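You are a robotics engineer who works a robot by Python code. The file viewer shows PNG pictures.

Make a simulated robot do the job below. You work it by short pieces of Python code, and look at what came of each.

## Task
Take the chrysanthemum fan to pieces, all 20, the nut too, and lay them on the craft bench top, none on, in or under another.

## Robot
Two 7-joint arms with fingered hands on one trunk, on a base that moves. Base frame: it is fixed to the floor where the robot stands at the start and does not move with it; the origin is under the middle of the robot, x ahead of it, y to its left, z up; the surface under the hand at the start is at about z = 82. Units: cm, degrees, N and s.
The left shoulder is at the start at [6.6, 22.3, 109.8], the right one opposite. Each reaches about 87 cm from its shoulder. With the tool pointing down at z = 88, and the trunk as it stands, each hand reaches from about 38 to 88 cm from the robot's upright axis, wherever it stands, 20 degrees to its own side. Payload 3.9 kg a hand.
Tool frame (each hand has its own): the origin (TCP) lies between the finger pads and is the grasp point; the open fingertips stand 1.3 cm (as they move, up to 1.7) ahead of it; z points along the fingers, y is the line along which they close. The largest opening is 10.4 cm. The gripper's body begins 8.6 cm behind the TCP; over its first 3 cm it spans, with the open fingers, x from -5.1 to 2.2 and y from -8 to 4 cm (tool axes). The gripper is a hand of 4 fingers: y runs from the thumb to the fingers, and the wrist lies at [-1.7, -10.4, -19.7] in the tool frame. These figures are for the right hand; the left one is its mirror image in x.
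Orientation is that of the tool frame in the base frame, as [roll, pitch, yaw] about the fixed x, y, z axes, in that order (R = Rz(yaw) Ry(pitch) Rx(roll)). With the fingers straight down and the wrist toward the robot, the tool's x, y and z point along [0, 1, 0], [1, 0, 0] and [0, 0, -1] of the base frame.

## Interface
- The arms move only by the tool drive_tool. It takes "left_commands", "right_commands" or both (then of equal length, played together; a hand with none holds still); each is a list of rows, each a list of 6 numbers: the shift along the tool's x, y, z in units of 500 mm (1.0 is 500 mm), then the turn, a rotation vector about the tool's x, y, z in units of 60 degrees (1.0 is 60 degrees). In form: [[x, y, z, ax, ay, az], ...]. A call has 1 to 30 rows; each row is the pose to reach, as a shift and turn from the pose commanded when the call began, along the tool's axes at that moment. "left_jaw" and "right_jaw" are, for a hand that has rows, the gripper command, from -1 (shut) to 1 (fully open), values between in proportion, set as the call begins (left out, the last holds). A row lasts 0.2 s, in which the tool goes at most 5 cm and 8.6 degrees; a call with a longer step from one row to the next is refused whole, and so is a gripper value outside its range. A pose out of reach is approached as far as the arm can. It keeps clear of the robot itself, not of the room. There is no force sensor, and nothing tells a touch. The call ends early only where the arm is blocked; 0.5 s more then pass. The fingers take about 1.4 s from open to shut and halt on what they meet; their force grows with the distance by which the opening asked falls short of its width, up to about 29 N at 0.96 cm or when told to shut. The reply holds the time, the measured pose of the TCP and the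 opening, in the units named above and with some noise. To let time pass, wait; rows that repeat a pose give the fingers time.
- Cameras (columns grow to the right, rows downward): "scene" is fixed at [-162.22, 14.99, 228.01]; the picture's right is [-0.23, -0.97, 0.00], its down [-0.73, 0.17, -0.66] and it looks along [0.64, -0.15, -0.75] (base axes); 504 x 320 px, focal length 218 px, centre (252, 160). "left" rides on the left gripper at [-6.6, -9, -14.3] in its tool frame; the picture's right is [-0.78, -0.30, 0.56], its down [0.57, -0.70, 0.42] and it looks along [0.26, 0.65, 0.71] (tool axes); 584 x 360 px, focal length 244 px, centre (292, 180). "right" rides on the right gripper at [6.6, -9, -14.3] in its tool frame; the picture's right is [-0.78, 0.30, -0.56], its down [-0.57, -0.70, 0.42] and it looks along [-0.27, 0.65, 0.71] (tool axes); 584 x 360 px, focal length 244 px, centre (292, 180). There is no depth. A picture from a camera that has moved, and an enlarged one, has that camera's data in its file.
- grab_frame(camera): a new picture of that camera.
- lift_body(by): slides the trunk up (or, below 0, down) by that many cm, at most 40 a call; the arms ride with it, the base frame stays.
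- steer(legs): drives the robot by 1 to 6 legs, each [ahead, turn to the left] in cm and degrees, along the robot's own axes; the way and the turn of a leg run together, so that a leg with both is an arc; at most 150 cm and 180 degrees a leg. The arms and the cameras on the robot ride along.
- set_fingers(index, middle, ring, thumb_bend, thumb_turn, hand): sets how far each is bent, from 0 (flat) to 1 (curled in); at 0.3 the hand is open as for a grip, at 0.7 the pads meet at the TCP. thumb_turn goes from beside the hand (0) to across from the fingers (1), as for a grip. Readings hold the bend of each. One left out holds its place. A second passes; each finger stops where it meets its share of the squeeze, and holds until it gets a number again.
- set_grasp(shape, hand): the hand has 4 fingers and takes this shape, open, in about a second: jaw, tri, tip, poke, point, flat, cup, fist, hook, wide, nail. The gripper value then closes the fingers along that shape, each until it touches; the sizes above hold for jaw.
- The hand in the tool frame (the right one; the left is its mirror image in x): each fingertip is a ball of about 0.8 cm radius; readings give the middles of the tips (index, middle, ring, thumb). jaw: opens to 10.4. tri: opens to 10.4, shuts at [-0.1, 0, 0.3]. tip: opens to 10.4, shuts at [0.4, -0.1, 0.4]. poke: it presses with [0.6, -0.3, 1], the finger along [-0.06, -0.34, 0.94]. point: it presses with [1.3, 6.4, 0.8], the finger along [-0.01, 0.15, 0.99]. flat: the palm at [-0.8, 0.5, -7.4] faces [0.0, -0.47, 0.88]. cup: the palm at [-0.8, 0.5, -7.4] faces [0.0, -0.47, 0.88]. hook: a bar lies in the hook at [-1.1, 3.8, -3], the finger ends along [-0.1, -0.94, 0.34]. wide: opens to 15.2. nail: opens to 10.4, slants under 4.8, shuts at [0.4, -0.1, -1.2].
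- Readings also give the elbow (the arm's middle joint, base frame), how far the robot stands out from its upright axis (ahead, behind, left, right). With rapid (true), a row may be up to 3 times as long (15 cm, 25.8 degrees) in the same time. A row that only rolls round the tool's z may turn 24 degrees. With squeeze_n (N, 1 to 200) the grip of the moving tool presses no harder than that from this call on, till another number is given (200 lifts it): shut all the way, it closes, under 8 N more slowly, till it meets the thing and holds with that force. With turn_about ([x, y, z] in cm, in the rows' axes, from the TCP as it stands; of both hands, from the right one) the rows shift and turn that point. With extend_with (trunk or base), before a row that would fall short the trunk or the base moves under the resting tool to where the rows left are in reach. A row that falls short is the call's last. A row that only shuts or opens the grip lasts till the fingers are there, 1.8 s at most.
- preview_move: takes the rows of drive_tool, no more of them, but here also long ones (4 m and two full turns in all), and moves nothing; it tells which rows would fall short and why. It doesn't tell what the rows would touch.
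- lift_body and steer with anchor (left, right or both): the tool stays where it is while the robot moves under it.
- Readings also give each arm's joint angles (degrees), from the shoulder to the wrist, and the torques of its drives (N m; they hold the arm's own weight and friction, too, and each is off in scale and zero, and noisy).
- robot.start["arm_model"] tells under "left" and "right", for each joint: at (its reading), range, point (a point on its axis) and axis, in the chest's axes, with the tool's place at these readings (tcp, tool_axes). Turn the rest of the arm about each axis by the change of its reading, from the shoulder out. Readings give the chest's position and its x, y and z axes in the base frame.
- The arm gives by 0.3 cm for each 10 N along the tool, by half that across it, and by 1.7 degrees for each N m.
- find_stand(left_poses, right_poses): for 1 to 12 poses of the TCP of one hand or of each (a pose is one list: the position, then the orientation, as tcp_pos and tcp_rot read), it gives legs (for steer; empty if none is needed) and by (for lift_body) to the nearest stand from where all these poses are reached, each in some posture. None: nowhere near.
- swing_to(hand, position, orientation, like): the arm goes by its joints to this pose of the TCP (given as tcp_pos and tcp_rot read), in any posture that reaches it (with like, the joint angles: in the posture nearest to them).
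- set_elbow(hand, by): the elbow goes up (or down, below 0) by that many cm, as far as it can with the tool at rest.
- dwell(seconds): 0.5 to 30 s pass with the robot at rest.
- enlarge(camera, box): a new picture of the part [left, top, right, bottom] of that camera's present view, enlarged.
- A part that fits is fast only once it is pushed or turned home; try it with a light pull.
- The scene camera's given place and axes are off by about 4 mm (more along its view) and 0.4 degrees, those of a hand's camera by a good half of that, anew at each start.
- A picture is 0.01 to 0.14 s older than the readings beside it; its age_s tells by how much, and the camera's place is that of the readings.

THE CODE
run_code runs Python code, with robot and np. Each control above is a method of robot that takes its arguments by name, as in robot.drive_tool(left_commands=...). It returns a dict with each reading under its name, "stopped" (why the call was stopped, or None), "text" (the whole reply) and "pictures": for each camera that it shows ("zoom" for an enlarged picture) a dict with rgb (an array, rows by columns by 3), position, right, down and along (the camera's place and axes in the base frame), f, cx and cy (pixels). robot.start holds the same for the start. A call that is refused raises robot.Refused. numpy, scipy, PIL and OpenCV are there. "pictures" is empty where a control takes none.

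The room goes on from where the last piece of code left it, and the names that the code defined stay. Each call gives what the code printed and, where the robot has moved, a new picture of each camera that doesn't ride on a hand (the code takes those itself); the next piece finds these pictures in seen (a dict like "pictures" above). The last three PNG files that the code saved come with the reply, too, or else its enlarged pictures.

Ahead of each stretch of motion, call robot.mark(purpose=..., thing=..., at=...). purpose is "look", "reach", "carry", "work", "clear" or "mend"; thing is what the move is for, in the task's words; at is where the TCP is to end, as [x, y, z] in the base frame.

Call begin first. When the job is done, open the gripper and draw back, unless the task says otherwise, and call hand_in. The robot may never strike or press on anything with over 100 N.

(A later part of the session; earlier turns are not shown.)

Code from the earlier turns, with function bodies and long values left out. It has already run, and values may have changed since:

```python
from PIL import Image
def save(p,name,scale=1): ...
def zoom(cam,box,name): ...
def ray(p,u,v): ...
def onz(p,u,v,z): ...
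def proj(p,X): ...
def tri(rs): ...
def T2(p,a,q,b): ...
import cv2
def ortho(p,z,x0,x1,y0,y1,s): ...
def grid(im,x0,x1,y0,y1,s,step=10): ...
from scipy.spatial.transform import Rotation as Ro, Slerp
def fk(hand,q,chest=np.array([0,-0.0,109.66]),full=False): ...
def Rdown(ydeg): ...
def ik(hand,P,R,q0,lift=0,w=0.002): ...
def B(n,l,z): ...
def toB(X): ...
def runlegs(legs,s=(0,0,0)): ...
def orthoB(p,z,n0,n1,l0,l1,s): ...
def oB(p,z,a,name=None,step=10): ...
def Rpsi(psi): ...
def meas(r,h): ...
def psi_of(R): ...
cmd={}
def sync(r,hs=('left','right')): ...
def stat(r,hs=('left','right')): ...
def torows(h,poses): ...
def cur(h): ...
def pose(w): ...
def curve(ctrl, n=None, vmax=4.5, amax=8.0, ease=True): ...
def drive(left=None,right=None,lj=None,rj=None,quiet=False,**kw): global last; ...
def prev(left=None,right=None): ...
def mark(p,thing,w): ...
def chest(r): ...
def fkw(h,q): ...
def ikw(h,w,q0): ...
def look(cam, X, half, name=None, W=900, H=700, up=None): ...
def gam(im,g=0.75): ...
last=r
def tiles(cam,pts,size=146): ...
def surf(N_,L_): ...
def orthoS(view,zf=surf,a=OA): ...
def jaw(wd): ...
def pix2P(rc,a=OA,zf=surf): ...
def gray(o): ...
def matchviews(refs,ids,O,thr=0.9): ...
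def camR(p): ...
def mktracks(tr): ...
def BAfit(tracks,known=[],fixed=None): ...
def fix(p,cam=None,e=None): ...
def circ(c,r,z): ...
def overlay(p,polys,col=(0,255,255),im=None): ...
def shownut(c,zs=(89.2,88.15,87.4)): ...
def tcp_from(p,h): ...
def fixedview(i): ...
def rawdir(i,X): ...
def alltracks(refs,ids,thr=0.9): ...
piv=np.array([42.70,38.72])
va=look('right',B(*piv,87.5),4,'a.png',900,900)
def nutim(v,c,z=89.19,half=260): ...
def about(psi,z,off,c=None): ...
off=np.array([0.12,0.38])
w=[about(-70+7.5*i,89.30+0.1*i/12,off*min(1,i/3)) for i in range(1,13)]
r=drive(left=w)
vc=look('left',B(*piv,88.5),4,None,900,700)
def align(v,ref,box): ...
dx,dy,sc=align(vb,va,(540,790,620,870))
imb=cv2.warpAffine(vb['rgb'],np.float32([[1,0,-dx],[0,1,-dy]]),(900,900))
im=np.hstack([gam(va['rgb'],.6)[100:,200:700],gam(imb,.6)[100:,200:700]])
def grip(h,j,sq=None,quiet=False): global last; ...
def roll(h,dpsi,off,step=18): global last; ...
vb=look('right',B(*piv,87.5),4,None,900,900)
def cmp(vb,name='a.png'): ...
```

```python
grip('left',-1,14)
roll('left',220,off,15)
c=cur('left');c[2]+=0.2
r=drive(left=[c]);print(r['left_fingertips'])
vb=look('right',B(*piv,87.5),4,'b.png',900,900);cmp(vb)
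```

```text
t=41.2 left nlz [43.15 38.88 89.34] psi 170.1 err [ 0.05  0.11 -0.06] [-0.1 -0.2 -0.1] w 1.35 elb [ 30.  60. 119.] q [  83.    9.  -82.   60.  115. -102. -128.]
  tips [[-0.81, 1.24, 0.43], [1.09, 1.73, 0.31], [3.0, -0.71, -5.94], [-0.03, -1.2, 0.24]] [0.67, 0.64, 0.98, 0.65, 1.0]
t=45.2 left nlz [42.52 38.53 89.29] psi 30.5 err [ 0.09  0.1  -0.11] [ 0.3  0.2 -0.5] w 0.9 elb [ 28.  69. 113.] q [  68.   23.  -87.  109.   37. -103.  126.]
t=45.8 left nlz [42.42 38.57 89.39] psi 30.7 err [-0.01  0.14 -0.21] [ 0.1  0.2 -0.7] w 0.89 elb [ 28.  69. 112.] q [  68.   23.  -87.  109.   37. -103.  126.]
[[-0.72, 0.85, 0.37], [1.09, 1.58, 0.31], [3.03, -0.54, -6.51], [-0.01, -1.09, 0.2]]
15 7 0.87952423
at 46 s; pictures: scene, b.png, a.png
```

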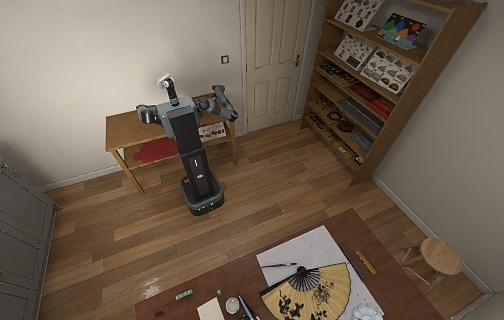

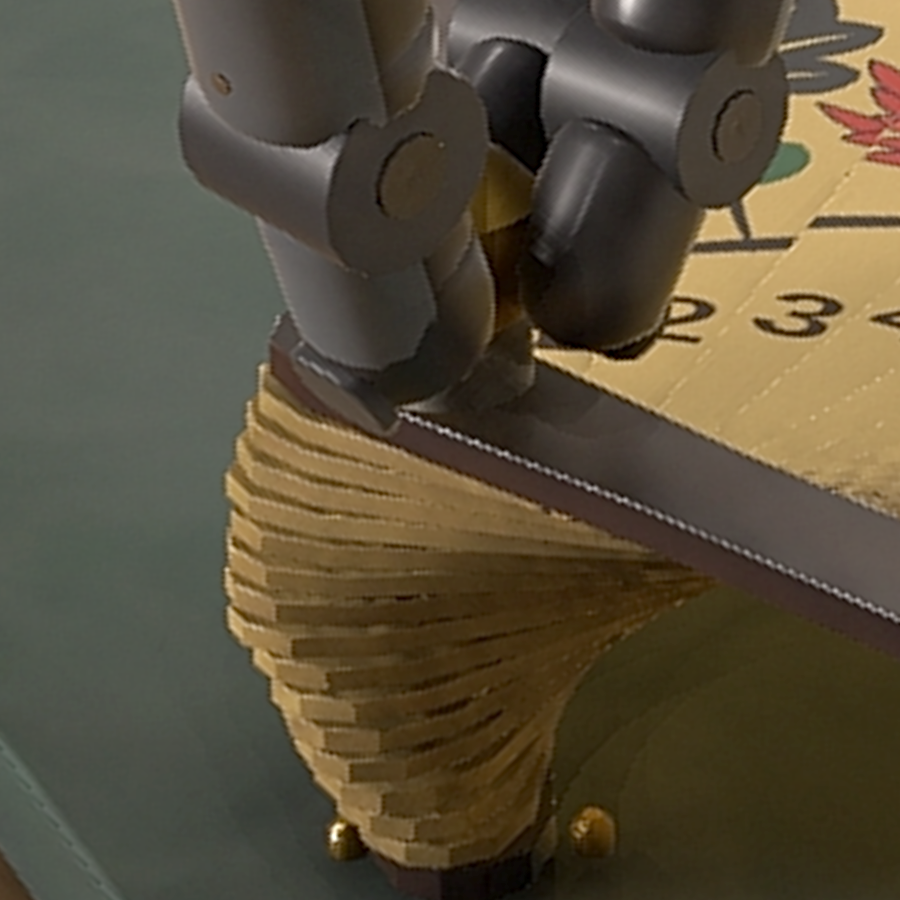

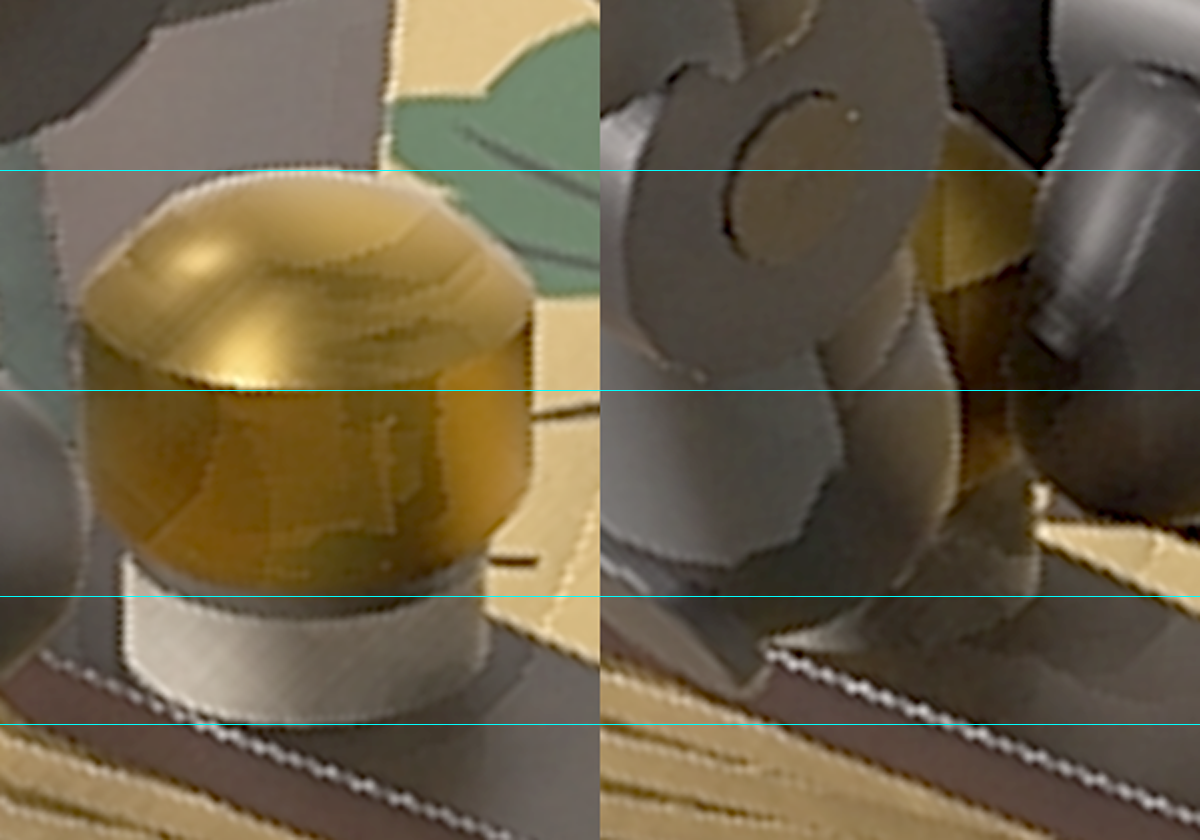

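```python
vd=look('right',B(*piv,83.5),2.5,None,900,700);Image.fromarray(gam(vd['rgb'],.5)).save('a.png')
ve=look('left',B(*piv,86.5),4.5,None,900,900);Image.fromarray(gam(ve['rgb'],.6)).save('b.png')
```

```text
at 46 s; pictures: a.png, b.png
```

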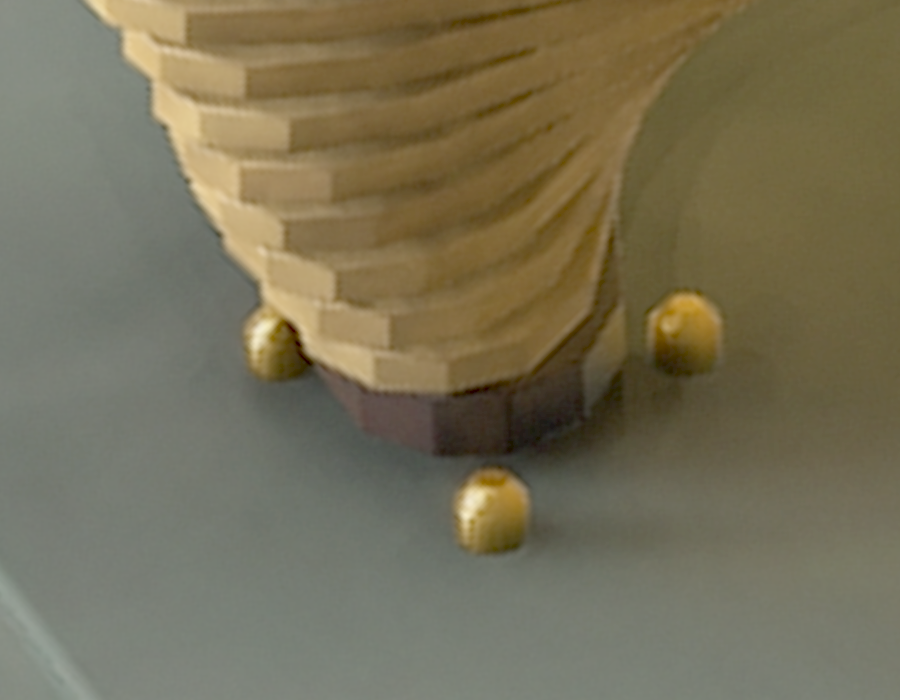

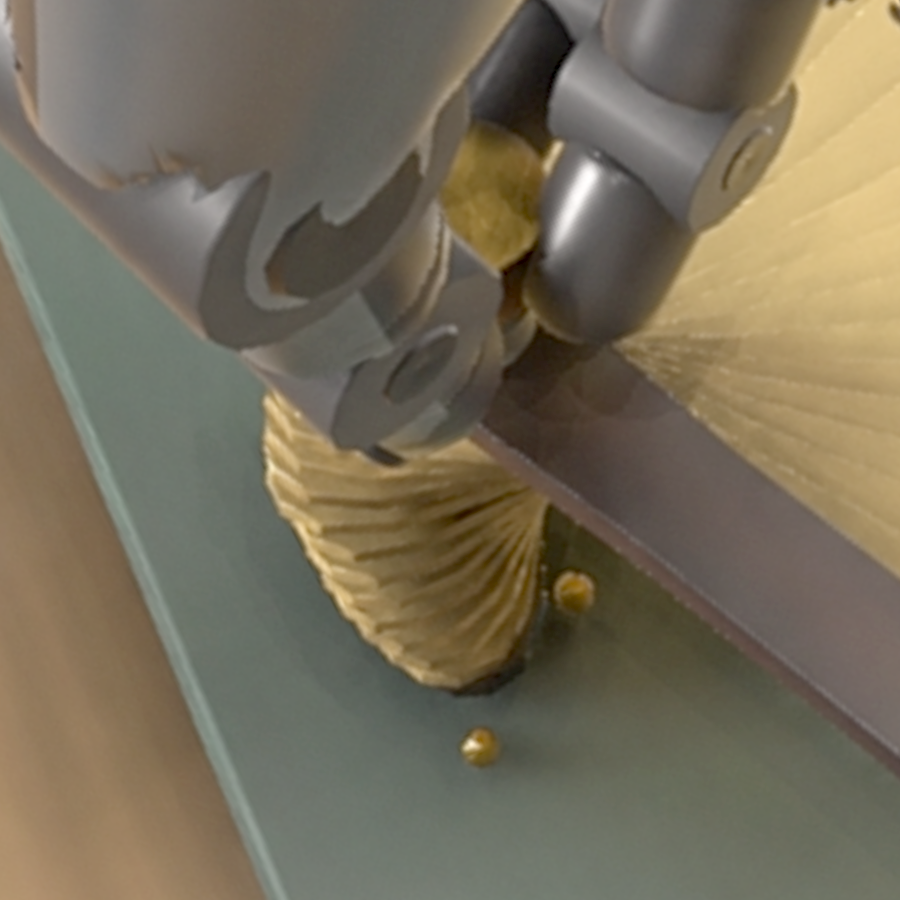

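```python
c=cur('left');c[2]=89.25
r=drive(left=[c])
grip('left',jaw(3.4))
roll('left',-220,off)
vb=look('right',B(*piv,87.5),4,'b.png',900,900);cmp(vb)
```

```text
t=46.3 left nlz [42.44 38.47 89.3 ] psi 30.5 err [0.01 0.04 0.05] [-0.1  0.1 -0.5] w 0.89 elb [ 28.  69. 113.] q [  68.   23.  -87.  109.   36. -103.  126.]
t=47.6 left nlz [42.52 38.67 89.1 ] psi 30.2 err [ 0.09  0.24 -0.15] [ 0.1  0.2 -0.2] w 3.68 elb [ 28.  69. 112.] q [  68.   23.  -87.  109.   36. -103.  125.]
  tips [[-0.88, 2.6, 0.35], [1.07, 2.52, 0.47], [2.97, -0.67, -5.56], [0.01, -2.61, 0.13]] [0.57, 0.57, 0.96, 0.56, 1.0]
t=51.3 left nlz [43.13 38.83 89.31] psi 170.0 err [0.03 0.06 0.06] [-0.2  0.   0. ] w 3.66 elb [ 30.  60. 120.] q [  85.   10.  -84.   60.  118. -101. -128.]
16 7 0.878133
at 51 s; pictures: scene, b.png, a.png
```

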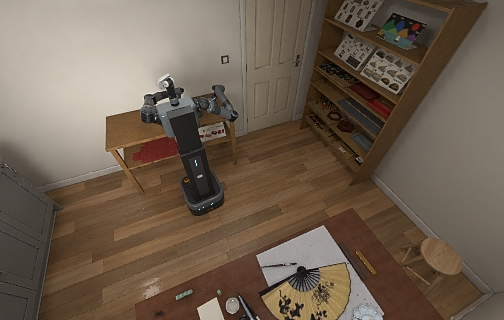

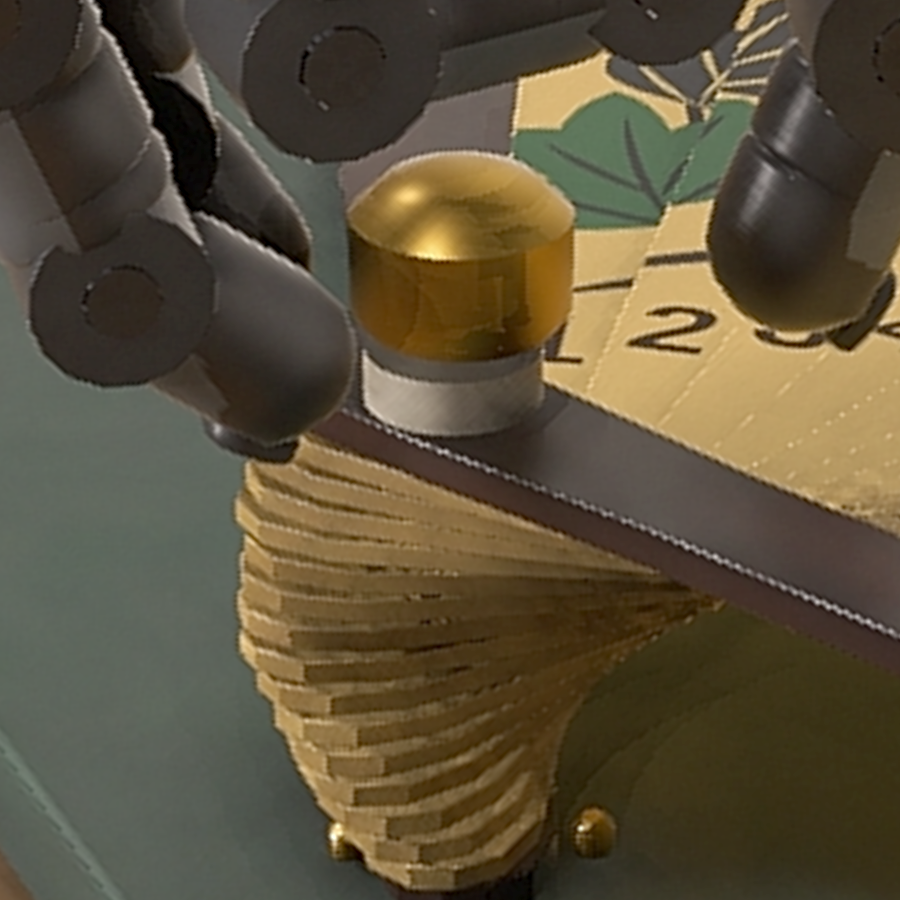

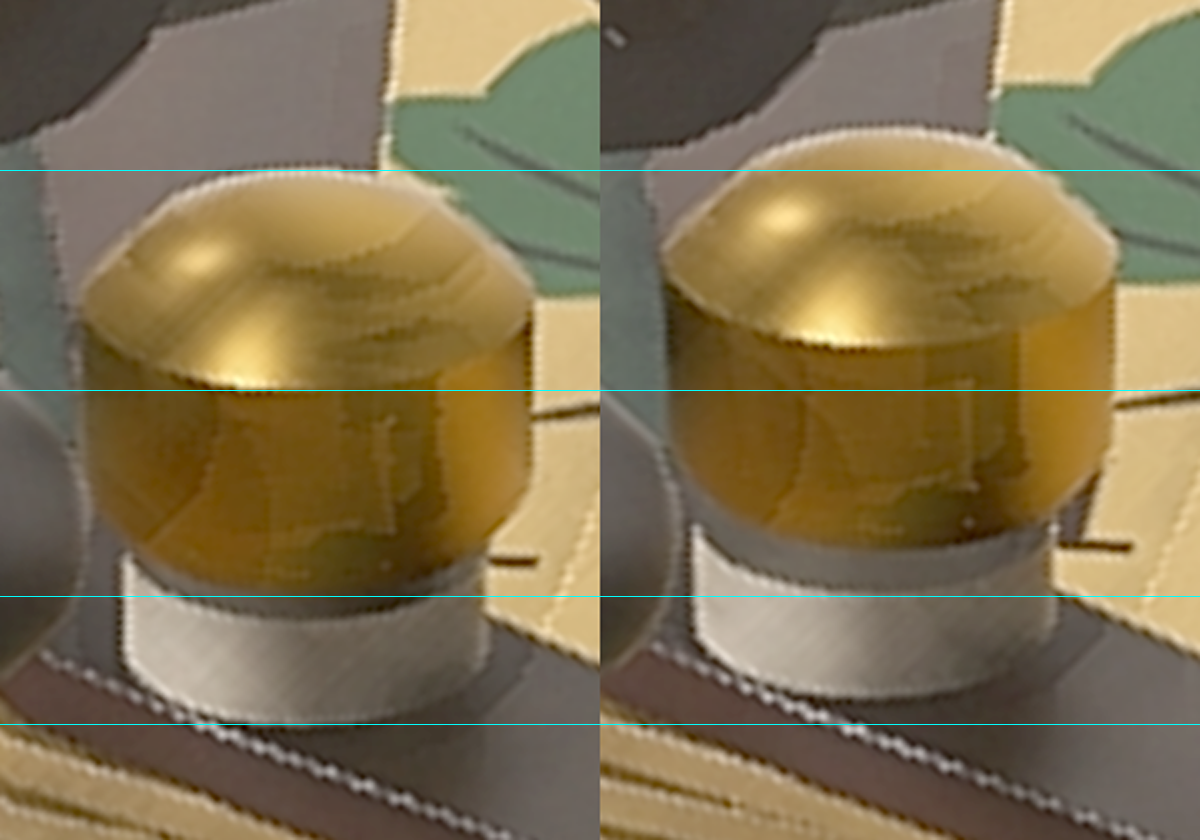

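```python
prev(left=[about(a,89.3,off) for a in list(range(-190,-226,-12))+list(range(-220,56,20))])
def shot(name=None):
    v=look('right',B(*piv,86.5),3.2,None,640,1000)
    return v
def stackrise(v,ref):
    a=align(v,ref,refbox['pin']);b=align(v,ref,refbox['tail']);return (a[1]-b[1])/100/0.92,a[2],b[2]
ref=shot();Image.fromarray(gam(ref['rgb'],.6)).save('a.png')
```

```text
left hand would fall short: row 15, 16, 17 (row 15: joint 7 at its end (1 is at the shoulder); short by 0.1 cm and 105.0 degrees; another posture of the arm reaches the last pose; with extend_with the robot looks for a place from which the rows are in reach)
left fingertips at the last pose, as now bent (base frame): [[37.1, 46.8, 88.9], [35.6, 48.1, 88.8], [32.1, 46.8, 94.6], [33.2, 43.5, 89.0]]
at 51 s; pictures: scene, a.png
```

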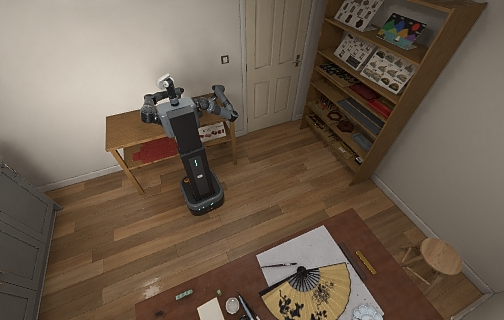

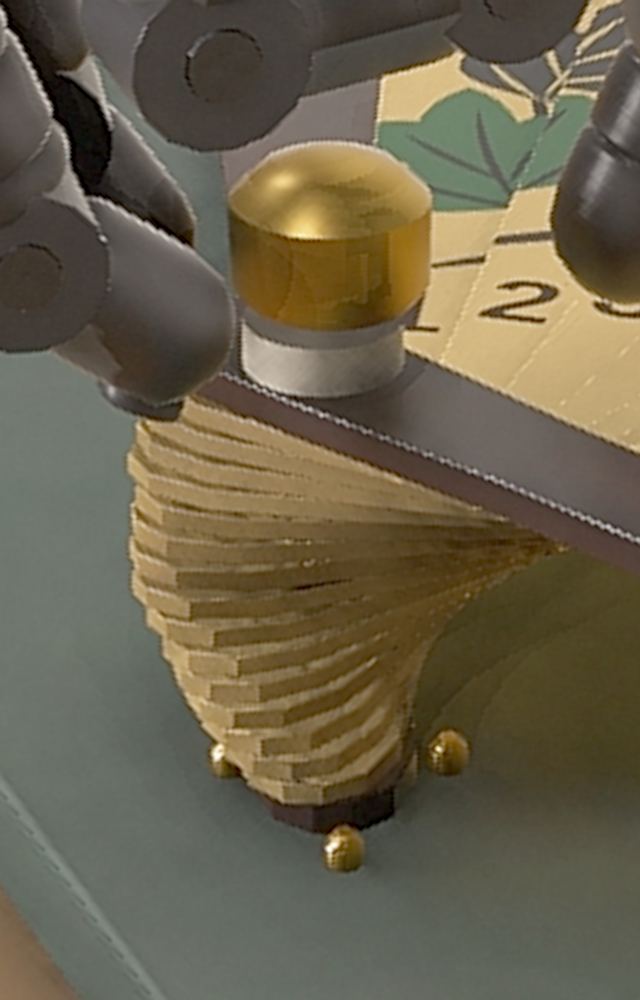

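```python
prev(left=[about(a,89.25,off) for a in list(range(-175,31,15))])
prev(left=[about(a,89.25,off) for a in list(np.arange(-182,31,8))])
vc=look('left',B(*piv,88.5),4,None,900,700)
Image.fromarray(np.hstack([nutim(vb,piv,89.29)[:700,150:750],nutim(vc,piv,89.29)[:,200:800]])).save('a.png')
```

```text
left hand would fall short: row 13, 14 (row 13: joint 6, 7 at its end (1 is at the shoulder); short by 0.1 cm and 100.0 degrees; another posture of the arm reaches the last pose; with extend_with the robot looks for a place from which the rows are in reach)
left fingertips at the last pose, as now bent (base frame): [[37.3, 46.0, 88.9], [36.4, 47.8, 88.8], [32.7, 47.8, 94.6], [32.5, 44.2, 89.0]]
left hand would fall short: row 23, 24, 25, 26, 27 (row 23: joint 7 at its end (1 is at the shoulder); short by 0.1 cm and 111.0 degrees; another posture of the arm reaches the last pose; with extend_with the robot looks for a place from which the rows are in reach)
left fingertips at the last pose, as now bent (base frame): [[37.3, 46.2, 88.9], [36.2, 47.9, 88.8], [32.5, 47.5, 94.6], [32.7, 44.0, 89.0]]
at 51 s; pictures: scene, a.png
```

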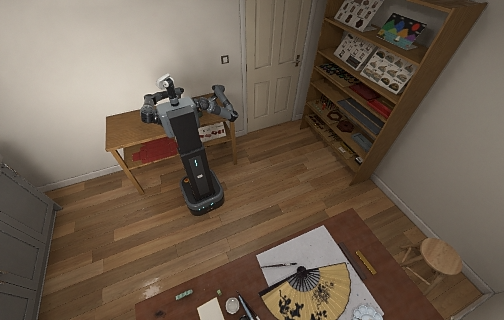

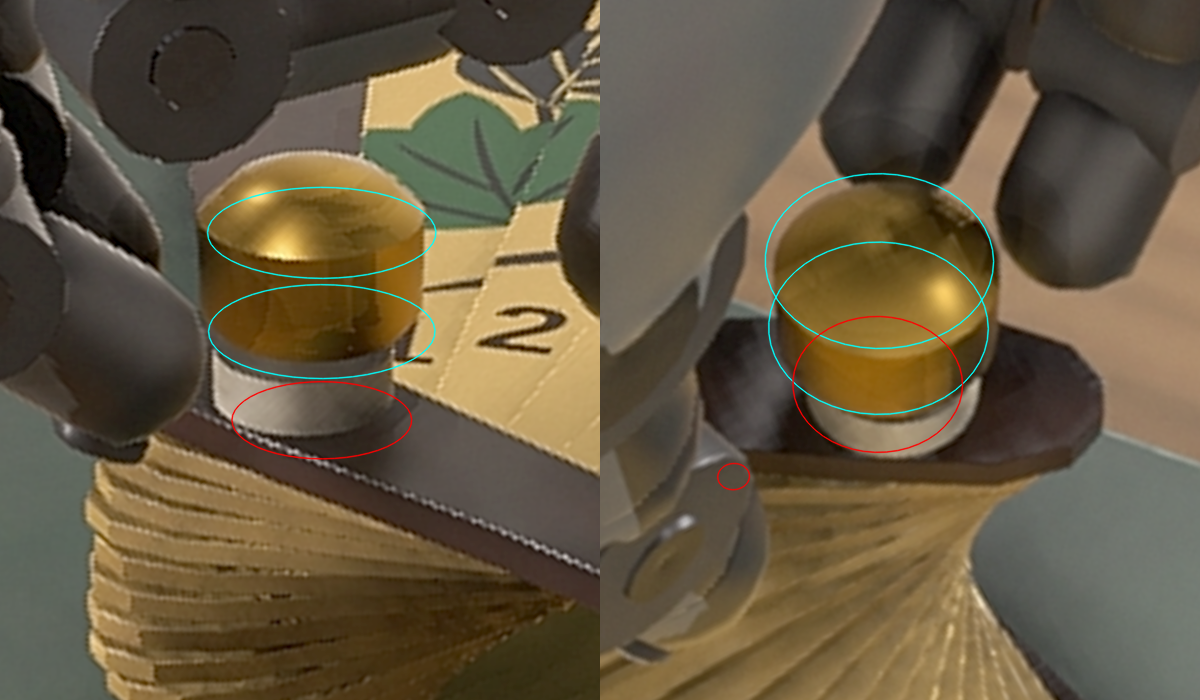

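```python
r=robot.set_elbow(hand='left',by=-7);last=r;stat(r,['left'])
def ok(left=None,right=None):
    a={}
    for h,w in (('left',left),('right',right)):
        if w is not None:a[h+'_commands']=torows(h,[x if isinstance(x,tuple) else pose(x) for x in w])
    t=robot.preview_move(**a)['text']
    if not t.startswith('every'): print(t)
    return t.startswith('every')
refbox={'pin':(315,822,370,877),'tail':(200,640,330,780)}
def stroke(end=30):
    a0=cmd['left']['psi'];z=cur('left')[2]
    assert ok(left=[about(a,z,off) for a in list(np.linspace(a0,end,16))[1:]])
    grip('left',-1,12)
    roll('left',end-a0,off,17)
    c=cur('left');c[2]+=0.3
    r=drive(left=[c]);print(r['left_fingertips'])
    v=shot();print('stack rise',stackrise(v,ref));return v
v=stroke();Image.fromarray(gam(np.hstack([ref['rgb'],v['rgb']]),.6)[50:900]).save('a.png')
```

```text
t=52.3 left nlz [43.13 38.85 89.26] psi 170.2 err [0.04 0.08 0.01] [-0.2  0.1 -0.2] w 3.66 elb [ 29.  61. 112.] q [  69.    6.  -61.   61.   93. -114. -124.]
left hand would fall short: row 13, 14, 15 (row 13: joint 7 at its end (1 is at the shoulder); short by 0.1 cm and 104.0 degrees; another posture of the arm reaches the last pose; with extend_with the robot looks for a place from which the rows are in reach)
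left fingertips at the last pose, as now bent (base frame): [[37.2, 46.4, 88.9], [36.0, 48.0, 88.8], [32.4, 47.3, 94.6], [32.9, 43.8, 89.0]]
Traceback (most recent call last):
  File "code32", line 19, in <module>
    v=stroke();Image.fromarray(gam(np.hstack([ref['rgb'],v['rgb']]),.6)[50:900]).save('a.png')
  File "code32", line 13, in stroke
    assert ok(left=[about(a,z,off) for a in list(np.linspace(a0,end,16))[1:]])
           ~~^^^^^^^^^^^^^^^^^^^^^^^^^^^^^^^^^^^^^^^^^^^^^^^^^^^^^^^^^^^^^^^^^
AssertionError
at 52 s; pictures: scene
```

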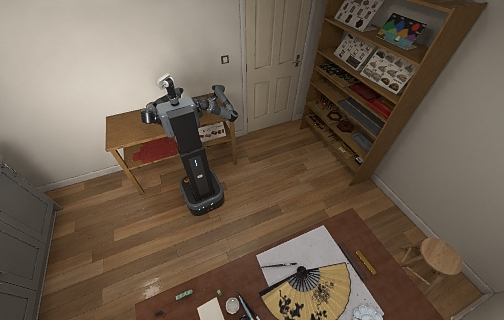

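```python
def torows(h,poses):
    P0,R0=cmd[h]['P'],cmd[h]['R'];out=[];pv=np.zeros(3)
    for P,R,_ in poses:
        v=Ro.from_matrix(R0.T@R).as_rotvec(degrees=True);n=np.linalg.norm(v)
        if n>1e-6: v=min([v,v-360*v/n,v+360*v/n],key=lambda u:np.linalg.norm(u-pv))
        pv=v;out.append([float(x) for x in np.r_[R0.T@(P-P0)/50,v/60]])
    return out
v=stroke(35);Image.fromarray(gam(np.hstack([ref['rgb'],v['rgb']]),.6)[50:900]).save('a.png')
```

```text
t=54.4 left nlz [43.14 38.85 89.27] psi 170.1 err [0.05 0.08 0.02] [-0.1 -0.2 -0.1] w 1.2 elb [ 29.  61. 112.] q [  70.    6.  -61.   61.   93. -114. -124.]
  tips [[-0.68, 1.64, 0.41], [1.07, 1.44, 0.31], [3.01, -0.68, -5.77], [-0.08, -1.37, 0.26]] [0.64, 0.65, 0.98, 0.66, 1.0]
t=58.0 left nlz [42.5  38.41 89.25] psi 34.9 err [0.04 0.   0.  ] [0.2 0.  0.1] w 1.29 elb [20. 65. 99.] q [  39.    8.  -66.  100.    2. -114.  100.]
t=58.6 left nlz [42.4  38.34 89.51] psi 34.8 err [-0.06 -0.07 -0.04] [0.3 0.1 0.2] w 1.12 elb [ 19.  64. 100.] q [  39.    8.  -65.  100.    2. -115.  100.]
[[-0.91, 1.54, 0.4], [1.12, 1.33, 0.29], [3.05, -0.49, -6.51], [-0.09, -1.27, 0.36]]
stack rise (np.float64(0.010869565217391304), np.float32(0.85703766), np.float32(0.6826762))
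at 59 s; pictures: scene, a.png
```

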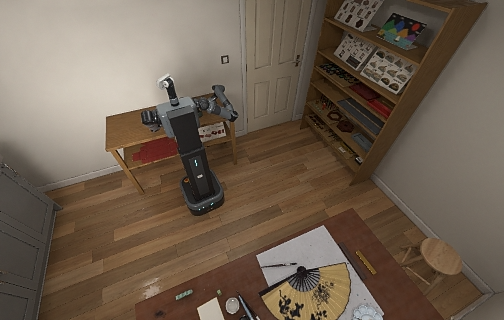

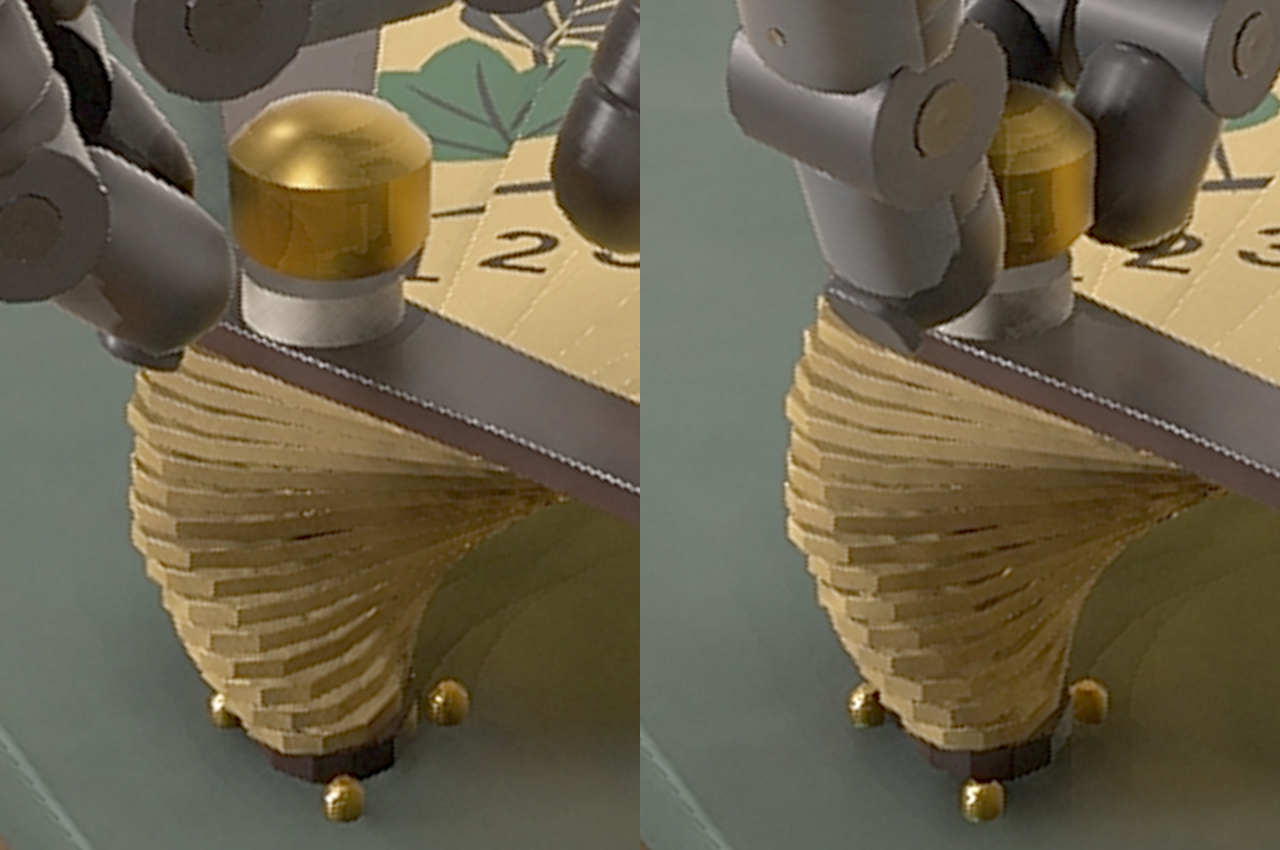

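```python
def rewind(start=-205,z=89.35):
    c=cur('left');c[2]=z
    drive(left=[c],quiet=True)
    grip('left',jaw(3.4),quiet=True)
    roll('left',start-cmd['left']['psi'],off,20)
    return shot()
vA=rewind(-200,89.3)
v=stroke(30);Image.fromarray(gam(np.hstack([vA['rgb'],v['rgb']]),.6)[50:900]).save('a.png')
```

```text
t=63.9 left nlz [43.29 38.83 89.27] psi 160.1 err [ 0.19  0.13 -0.03] [-0.4  0.2 -0.1] w 3.39 elb [ 30.  59. 118.] q [  83.    7.  -82.   59.  111. -106. -136.]
t=65.6 left nlz [43.1  38.8  89.18] psi 160.2 err [ 0.    0.09 -0.12] [-0.4  0.2 -0.2] w 1.11 elb [ 30.  59. 119.] q [  83.    7.  -82.   59.  111. -106. -135.]
  tips [[-0.88, 1.06, 0.44], [1.08, 1.4, 0.42], [2.98, -0.74, -5.86], [0.03, -1.55, 0.36]] [0.67, 0.66, 0.98, 0.65, 1.0]
t=69.1 left nlz [42.59 38.57 89.21] psi 30.3 err [ 0.16  0.15 -0.09] [-0.2 -0.1 -0.3] w 1.11 elb [ 26.  69. 108.] q [  59.   21.  -81.  108.   27. -107.  118.]
t=70.2 left nlz [42.51 38.56 89.49] psi 30.0 err [ 0.08  0.13 -0.11] [-0.2  0.1  0. ] w 1.1 elb [ 26.  69. 108.] q [  59.   21.  -80.  108.   27. -108.  118.]
[[-0.81, 1.07, 0.36], [1.08, 1.4, 0.42], [2.99, -0.53, -6.41], [0.02, -1.48, 0.23]]
stack rise (np.float64(0.4891304347826087), np.float32(0.9329792), np.float32(0.6836596))
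at 70 s; pictures: scene, a.png
```

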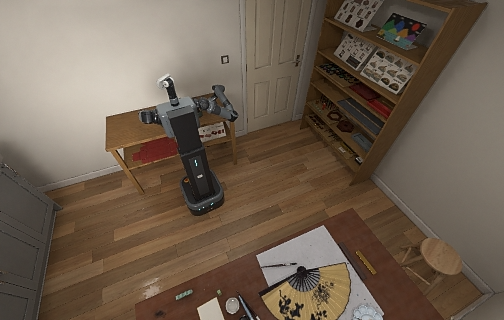

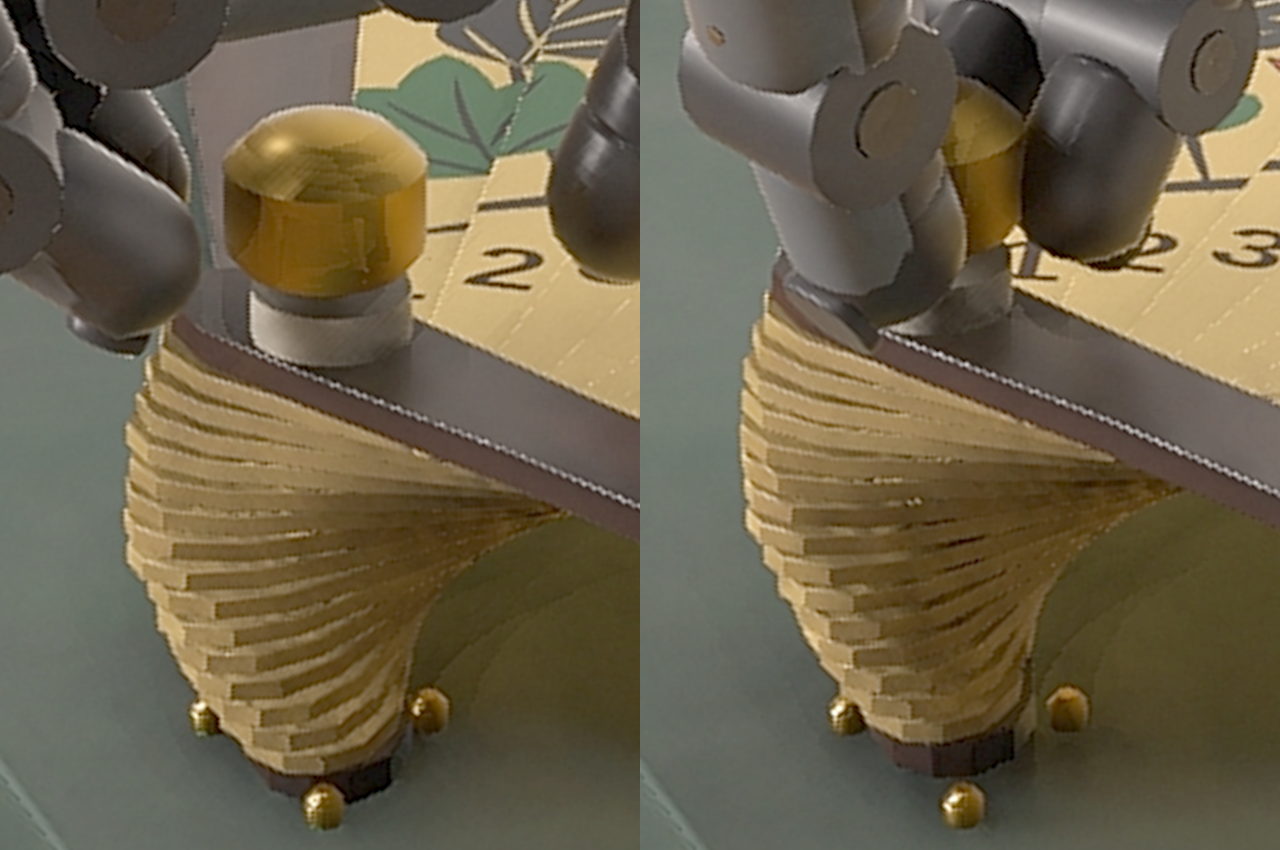

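```python
vA=rewind(-200,89.35)
v=stroke(30);Image.fromarray(gam(np.hstack([vA['rgb'],v['rgb']]),.6)[50:900]).save('a.png')
```

```text
t=75.9 left nlz [43.16 38.8  89.5 ] psi 160.4 err [0.06 0.09 0.15] [-0.1  0.  -0.4] w 3.31 elb [ 30.  59. 119.] q [  83.    7.  -81.   60.  111. -106. -135.]
t=77.6 left nlz [43.16 38.81 89.23] psi 160.4 err [ 0.07  0.1  -0.12] [-0.1  0.  -0.4] w 1.4 elb [ 30.  59. 118.] q [  83.    7.  -81.   60.  111. -106. -135.]
  tips [[-0.79, 1.42, 0.38], [1.09, 1.46, 0.35], [2.94, -0.78, -5.91], [-0.08, -1.41, 0.2]] [0.66, 0.66, 0.98, 0.64, 1.0]
t=81.2 left nlz [42.39 38.46 89.34] psi 30.3 err [-0.04  0.03 -0.01] [-0.  -0.1 -0.3] w 1.3 elb [ 27.  69. 110.] q [  62.   22.  -83.  108.   31. -106.  121.]
t=82.7 left nlz [42.63 38.48 89.59] psi 30.2 err [ 0.2   0.05 -0.06] [ 0.1  0.1 -0.2] w 1.23 elb [ 27.  69. 110.] q [  62.   22.  -82.  109.   31. -106.  121.]
[[-0.79, 1.31, 0.34], [1.09, 1.46, 0.35], [3.01, -0.5, -6.39], [-0.09, -1.42, 0.2]]
stack rise (np.float64(0.11956521739130434), np.float32(0.928438), np.float32(0.7411464))
at 83 s; pictures: scene, a.png
```

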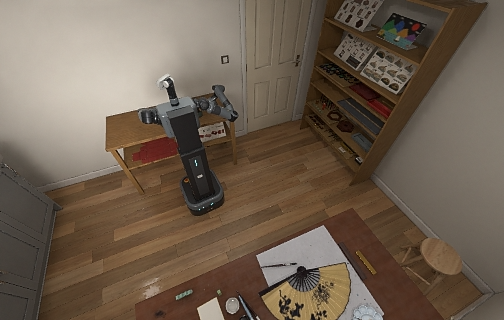

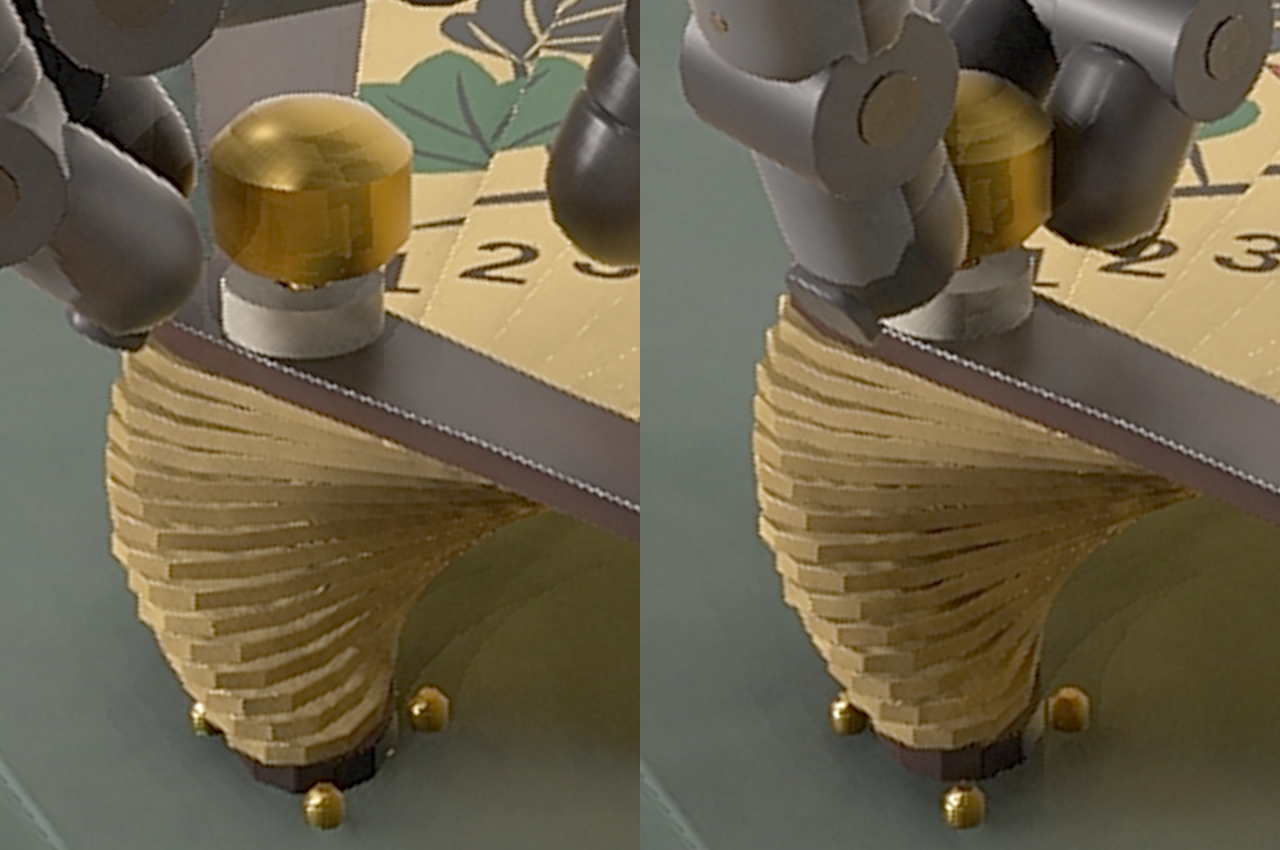

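```python
vA=rewind(-200,89.42)
v=stroke(30);Image.fromarray(gam(np.hstack([vA['rgb'],v['rgb']]),.6)[50:900]).save('a.png')
```

```text
t=88.4 left nlz [43.16 38.84 89.41] psi 160.0 err [ 0.06  0.13 -0.01] [-0.2 -0.2 -0. ] w 3.45 elb [ 30.  59. 119.] q [  84.    7.  -83.   59.  112. -105. -136.]
t=90.9 left nlz [43.15 38.82 89.42] psi 160.0 err [0.05 0.12 0.  ] [-0.3 -0.2 -0. ] w 1.44 elb [ 30.  59. 119.] q [  84.    7.  -83.   59.  112. -105. -136.]
  tips [[-0.85, 1.43, 0.36], [1.02, 1.46, 0.4], [2.98, -0.45, -6.3], [-0.02, -1.41, 0.16]] [0.66, 0.66, 1.0, 0.64, 1.0]
t=94.5 left nlz [42.53 38.46 89.44] psi 30.0 err [0.1  0.04 0.02] [ 0.3  0.1 -0. ] w 1.23 elb [ 27.  70. 110.] q [  61.   21.  -82.  108.   30. -106.  120.]
t=95.1 left nlz [42.37 38.56 89.61] psi 29.9 err [-0.06  0.13 -0.11] [0.2 0.1 0.1] w 1.19 elb [ 27.  69. 110.] q [  61.   22.  -82.  108.   30. -106.  120.]
[[-0.85, 1.27, 0.4], [1.1, 1.29, 0.34], [3.03, -0.4, -6.42], [-0.12, -1.46, 0.31]]
stack rise (np.float64(0.010869565217391304), np.float32(0.95402974), np.float32(0.7867135))
at 95 s; pictures: scene, a.png
```

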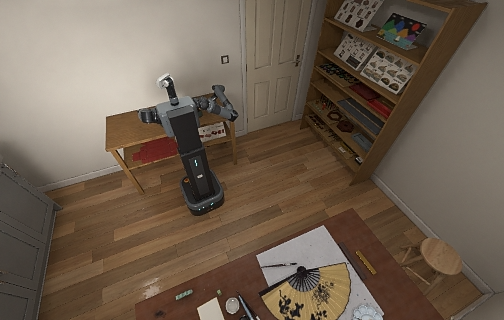

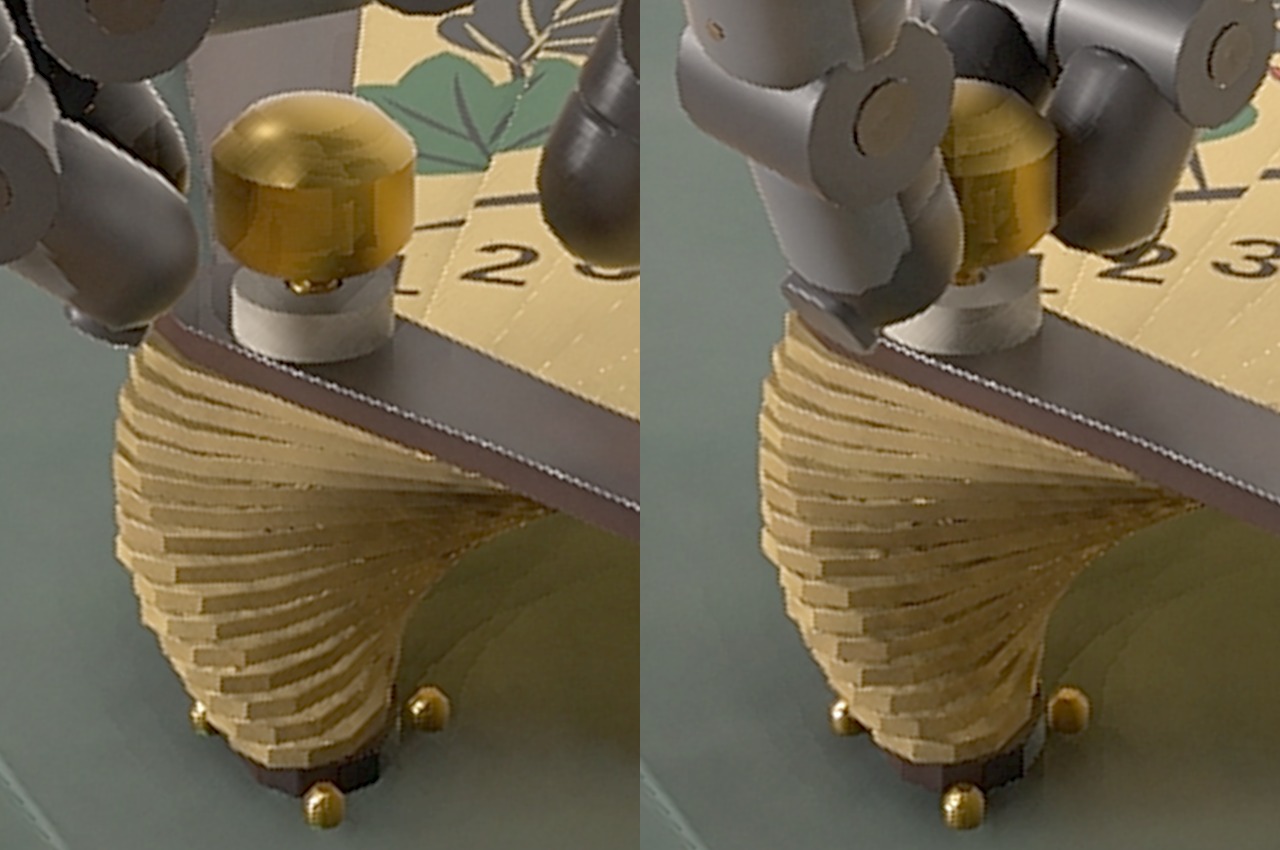

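```python
vA=rewind(-200,89.48)
v=stroke(30);Image.fromarray(gam(np.hstack([vA['rgb'],v['rgb']]),.6)[50:900]).save('a.png')
```

```text
t=100.4 left nlz [43.11 38.72 89.45] psi 160.0 err [ 0.01  0.02 -0.03] [-0.5 -0.   0. ] w 3.37 elb [ 30.  59. 119.] q [  84.    7.  -83.   59.  112. -105. -136.]
t=101.9 left nlz [43.18 38.62 89.39] psi 160.2 err [ 0.08 -0.08 -0.09] [-0.4 -0.3 -0.2] w 1.1 elb [ 30.  59. 119.] q [  84.    7.  -83.   59.  112. -105. -136.]
  tips [[-0.81, 1.16, 0.4], [1.04, 1.59, 0.42], [3.05, -0.74, -5.67], [-0.01, -1.32, 0.35]] [0.66, 0.64, 0.96, 0.66, 1.0]
t=105.7 left nlz [42.53 38.42 89.47] psi 30.6 err [ 0.09 -0.   -0.01] [-0.   0.  -0.6] w 1.11 elb [ 28.  69. 112.] q [  66.   22.  -86.  108.   34. -104.  124.]
t=106.3 left nlz [42.46 38.48 89.6 ] psi 30.3 err [ 0.03  0.05 -0.18] [ 0.1  0.1 -0.3] w 1.09 elb [ 28.  69. 112.] q [  66.   23.  -86.  109.   34. -104.  124.]
[[-0.76, 1.04, 0.34], [1.04, 1.59, 0.42], [3.09, -0.61, -6.42], [-0.13, -1.23, 0.2]]
stack rise (np.float64(0.03260869565217391), np.float32(0.9637716), np.float32(0.83912903))
at 106 s; pictures: scene, a.png
```

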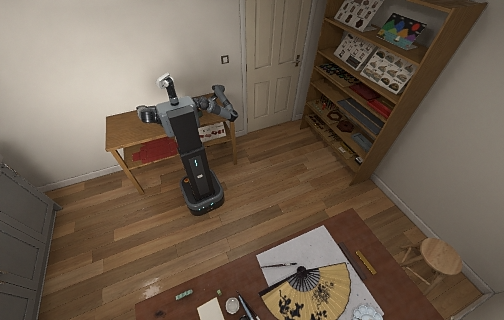

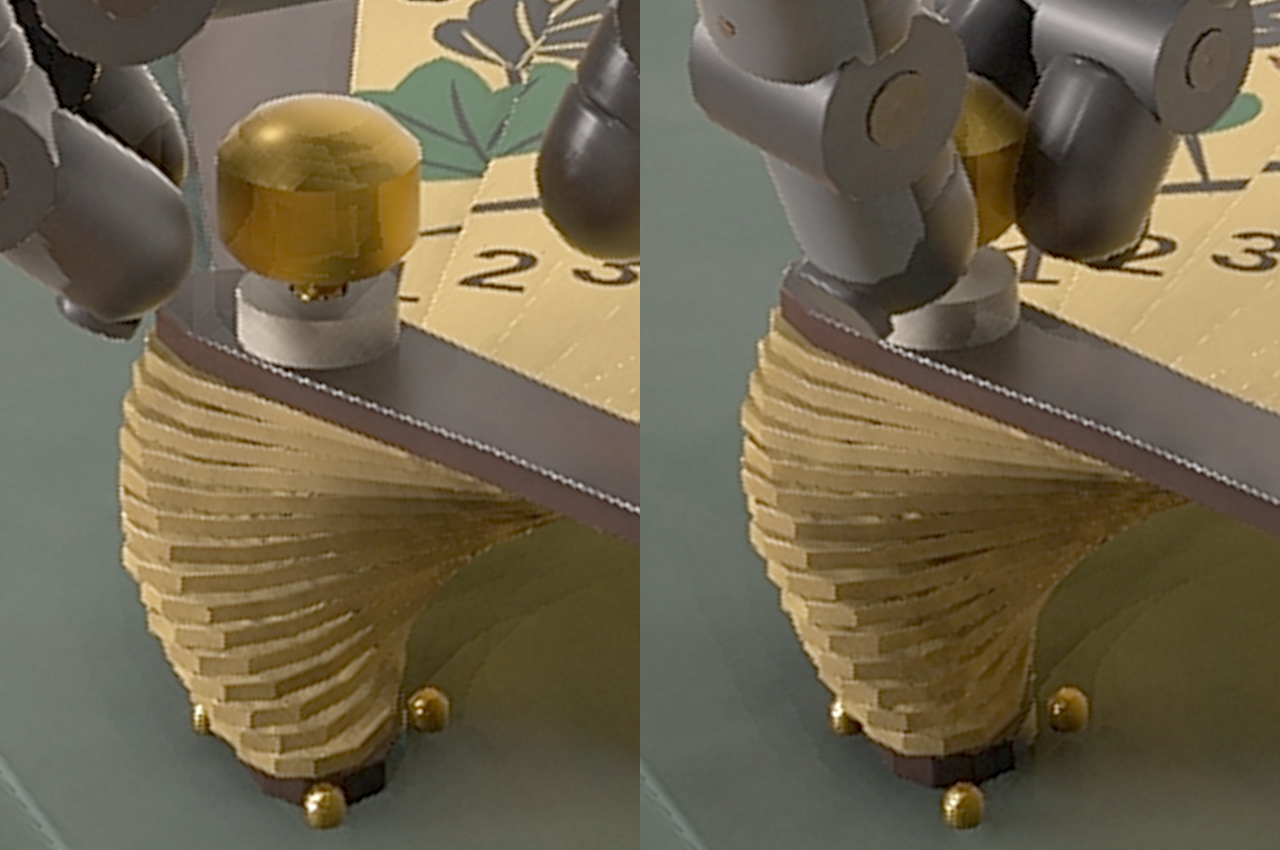

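```python
vA=rewind(-200,89.52)
v=stroke(30);Image.fromarray(gam(np.hstack([vA['rgb'],v['rgb']]),.6)[50:900]).save('a.png')
```

```text
t=112.2 left nlz [43.07 38.68 89.72] psi 160.0 err [-0.03 -0.02  0.2 ] [-0.4  0.2  0. ] w 3.26 elb [ 30.  59. 120.] q [  86.    7.  -84.   59.  115. -105. -136.]
t=113.9 left nlz [43.1  38.68 89.69] psi 160.1 err [ 0.   -0.03  0.17] [-0.4 -0.1 -0.1] w 1.37 elb [ 30.  59. 120.] q [  86.    7.  -85.   59.  115. -104. -136.]
  tips [[-0.82, 1.76, 0.43], [1.11, 1.39, 0.26], [3.0, -0.66, -5.9], [-0.07, -1.24, 0.27]] [0.63, 0.66, 0.98, 0.66, 1.0]
t=118.2 left nlz [42.36 38.61 89.61] psi 30.1 err [-0.08  0.18  0.09] [ 0.   0.1 -0.1] w 1.31 elb [ 28.  69. 114.] q [  69.   24.  -88.  109.   37. -102.  126.]
t=118.9 left nlz [42.42 38.63 89.91] psi 30.1 err [-0.01  0.2   0.09] [ 0.1  0.2 -0.1] w 1.34 elb [ 28.  69. 114.] q [  69.   24.  -88.  109.   37. -102.  126.]
[[-0.82, 1.61, 0.28], [1.12, 1.34, 0.39], [2.95, -0.47, -6.4], [-0.06, -1.23, 0.27]]
stack rise (np.float64(0.010869565217391304), np.float32(0.93483144), np.float32(0.7058181))
at 119 s; pictures: scene, a.png
```

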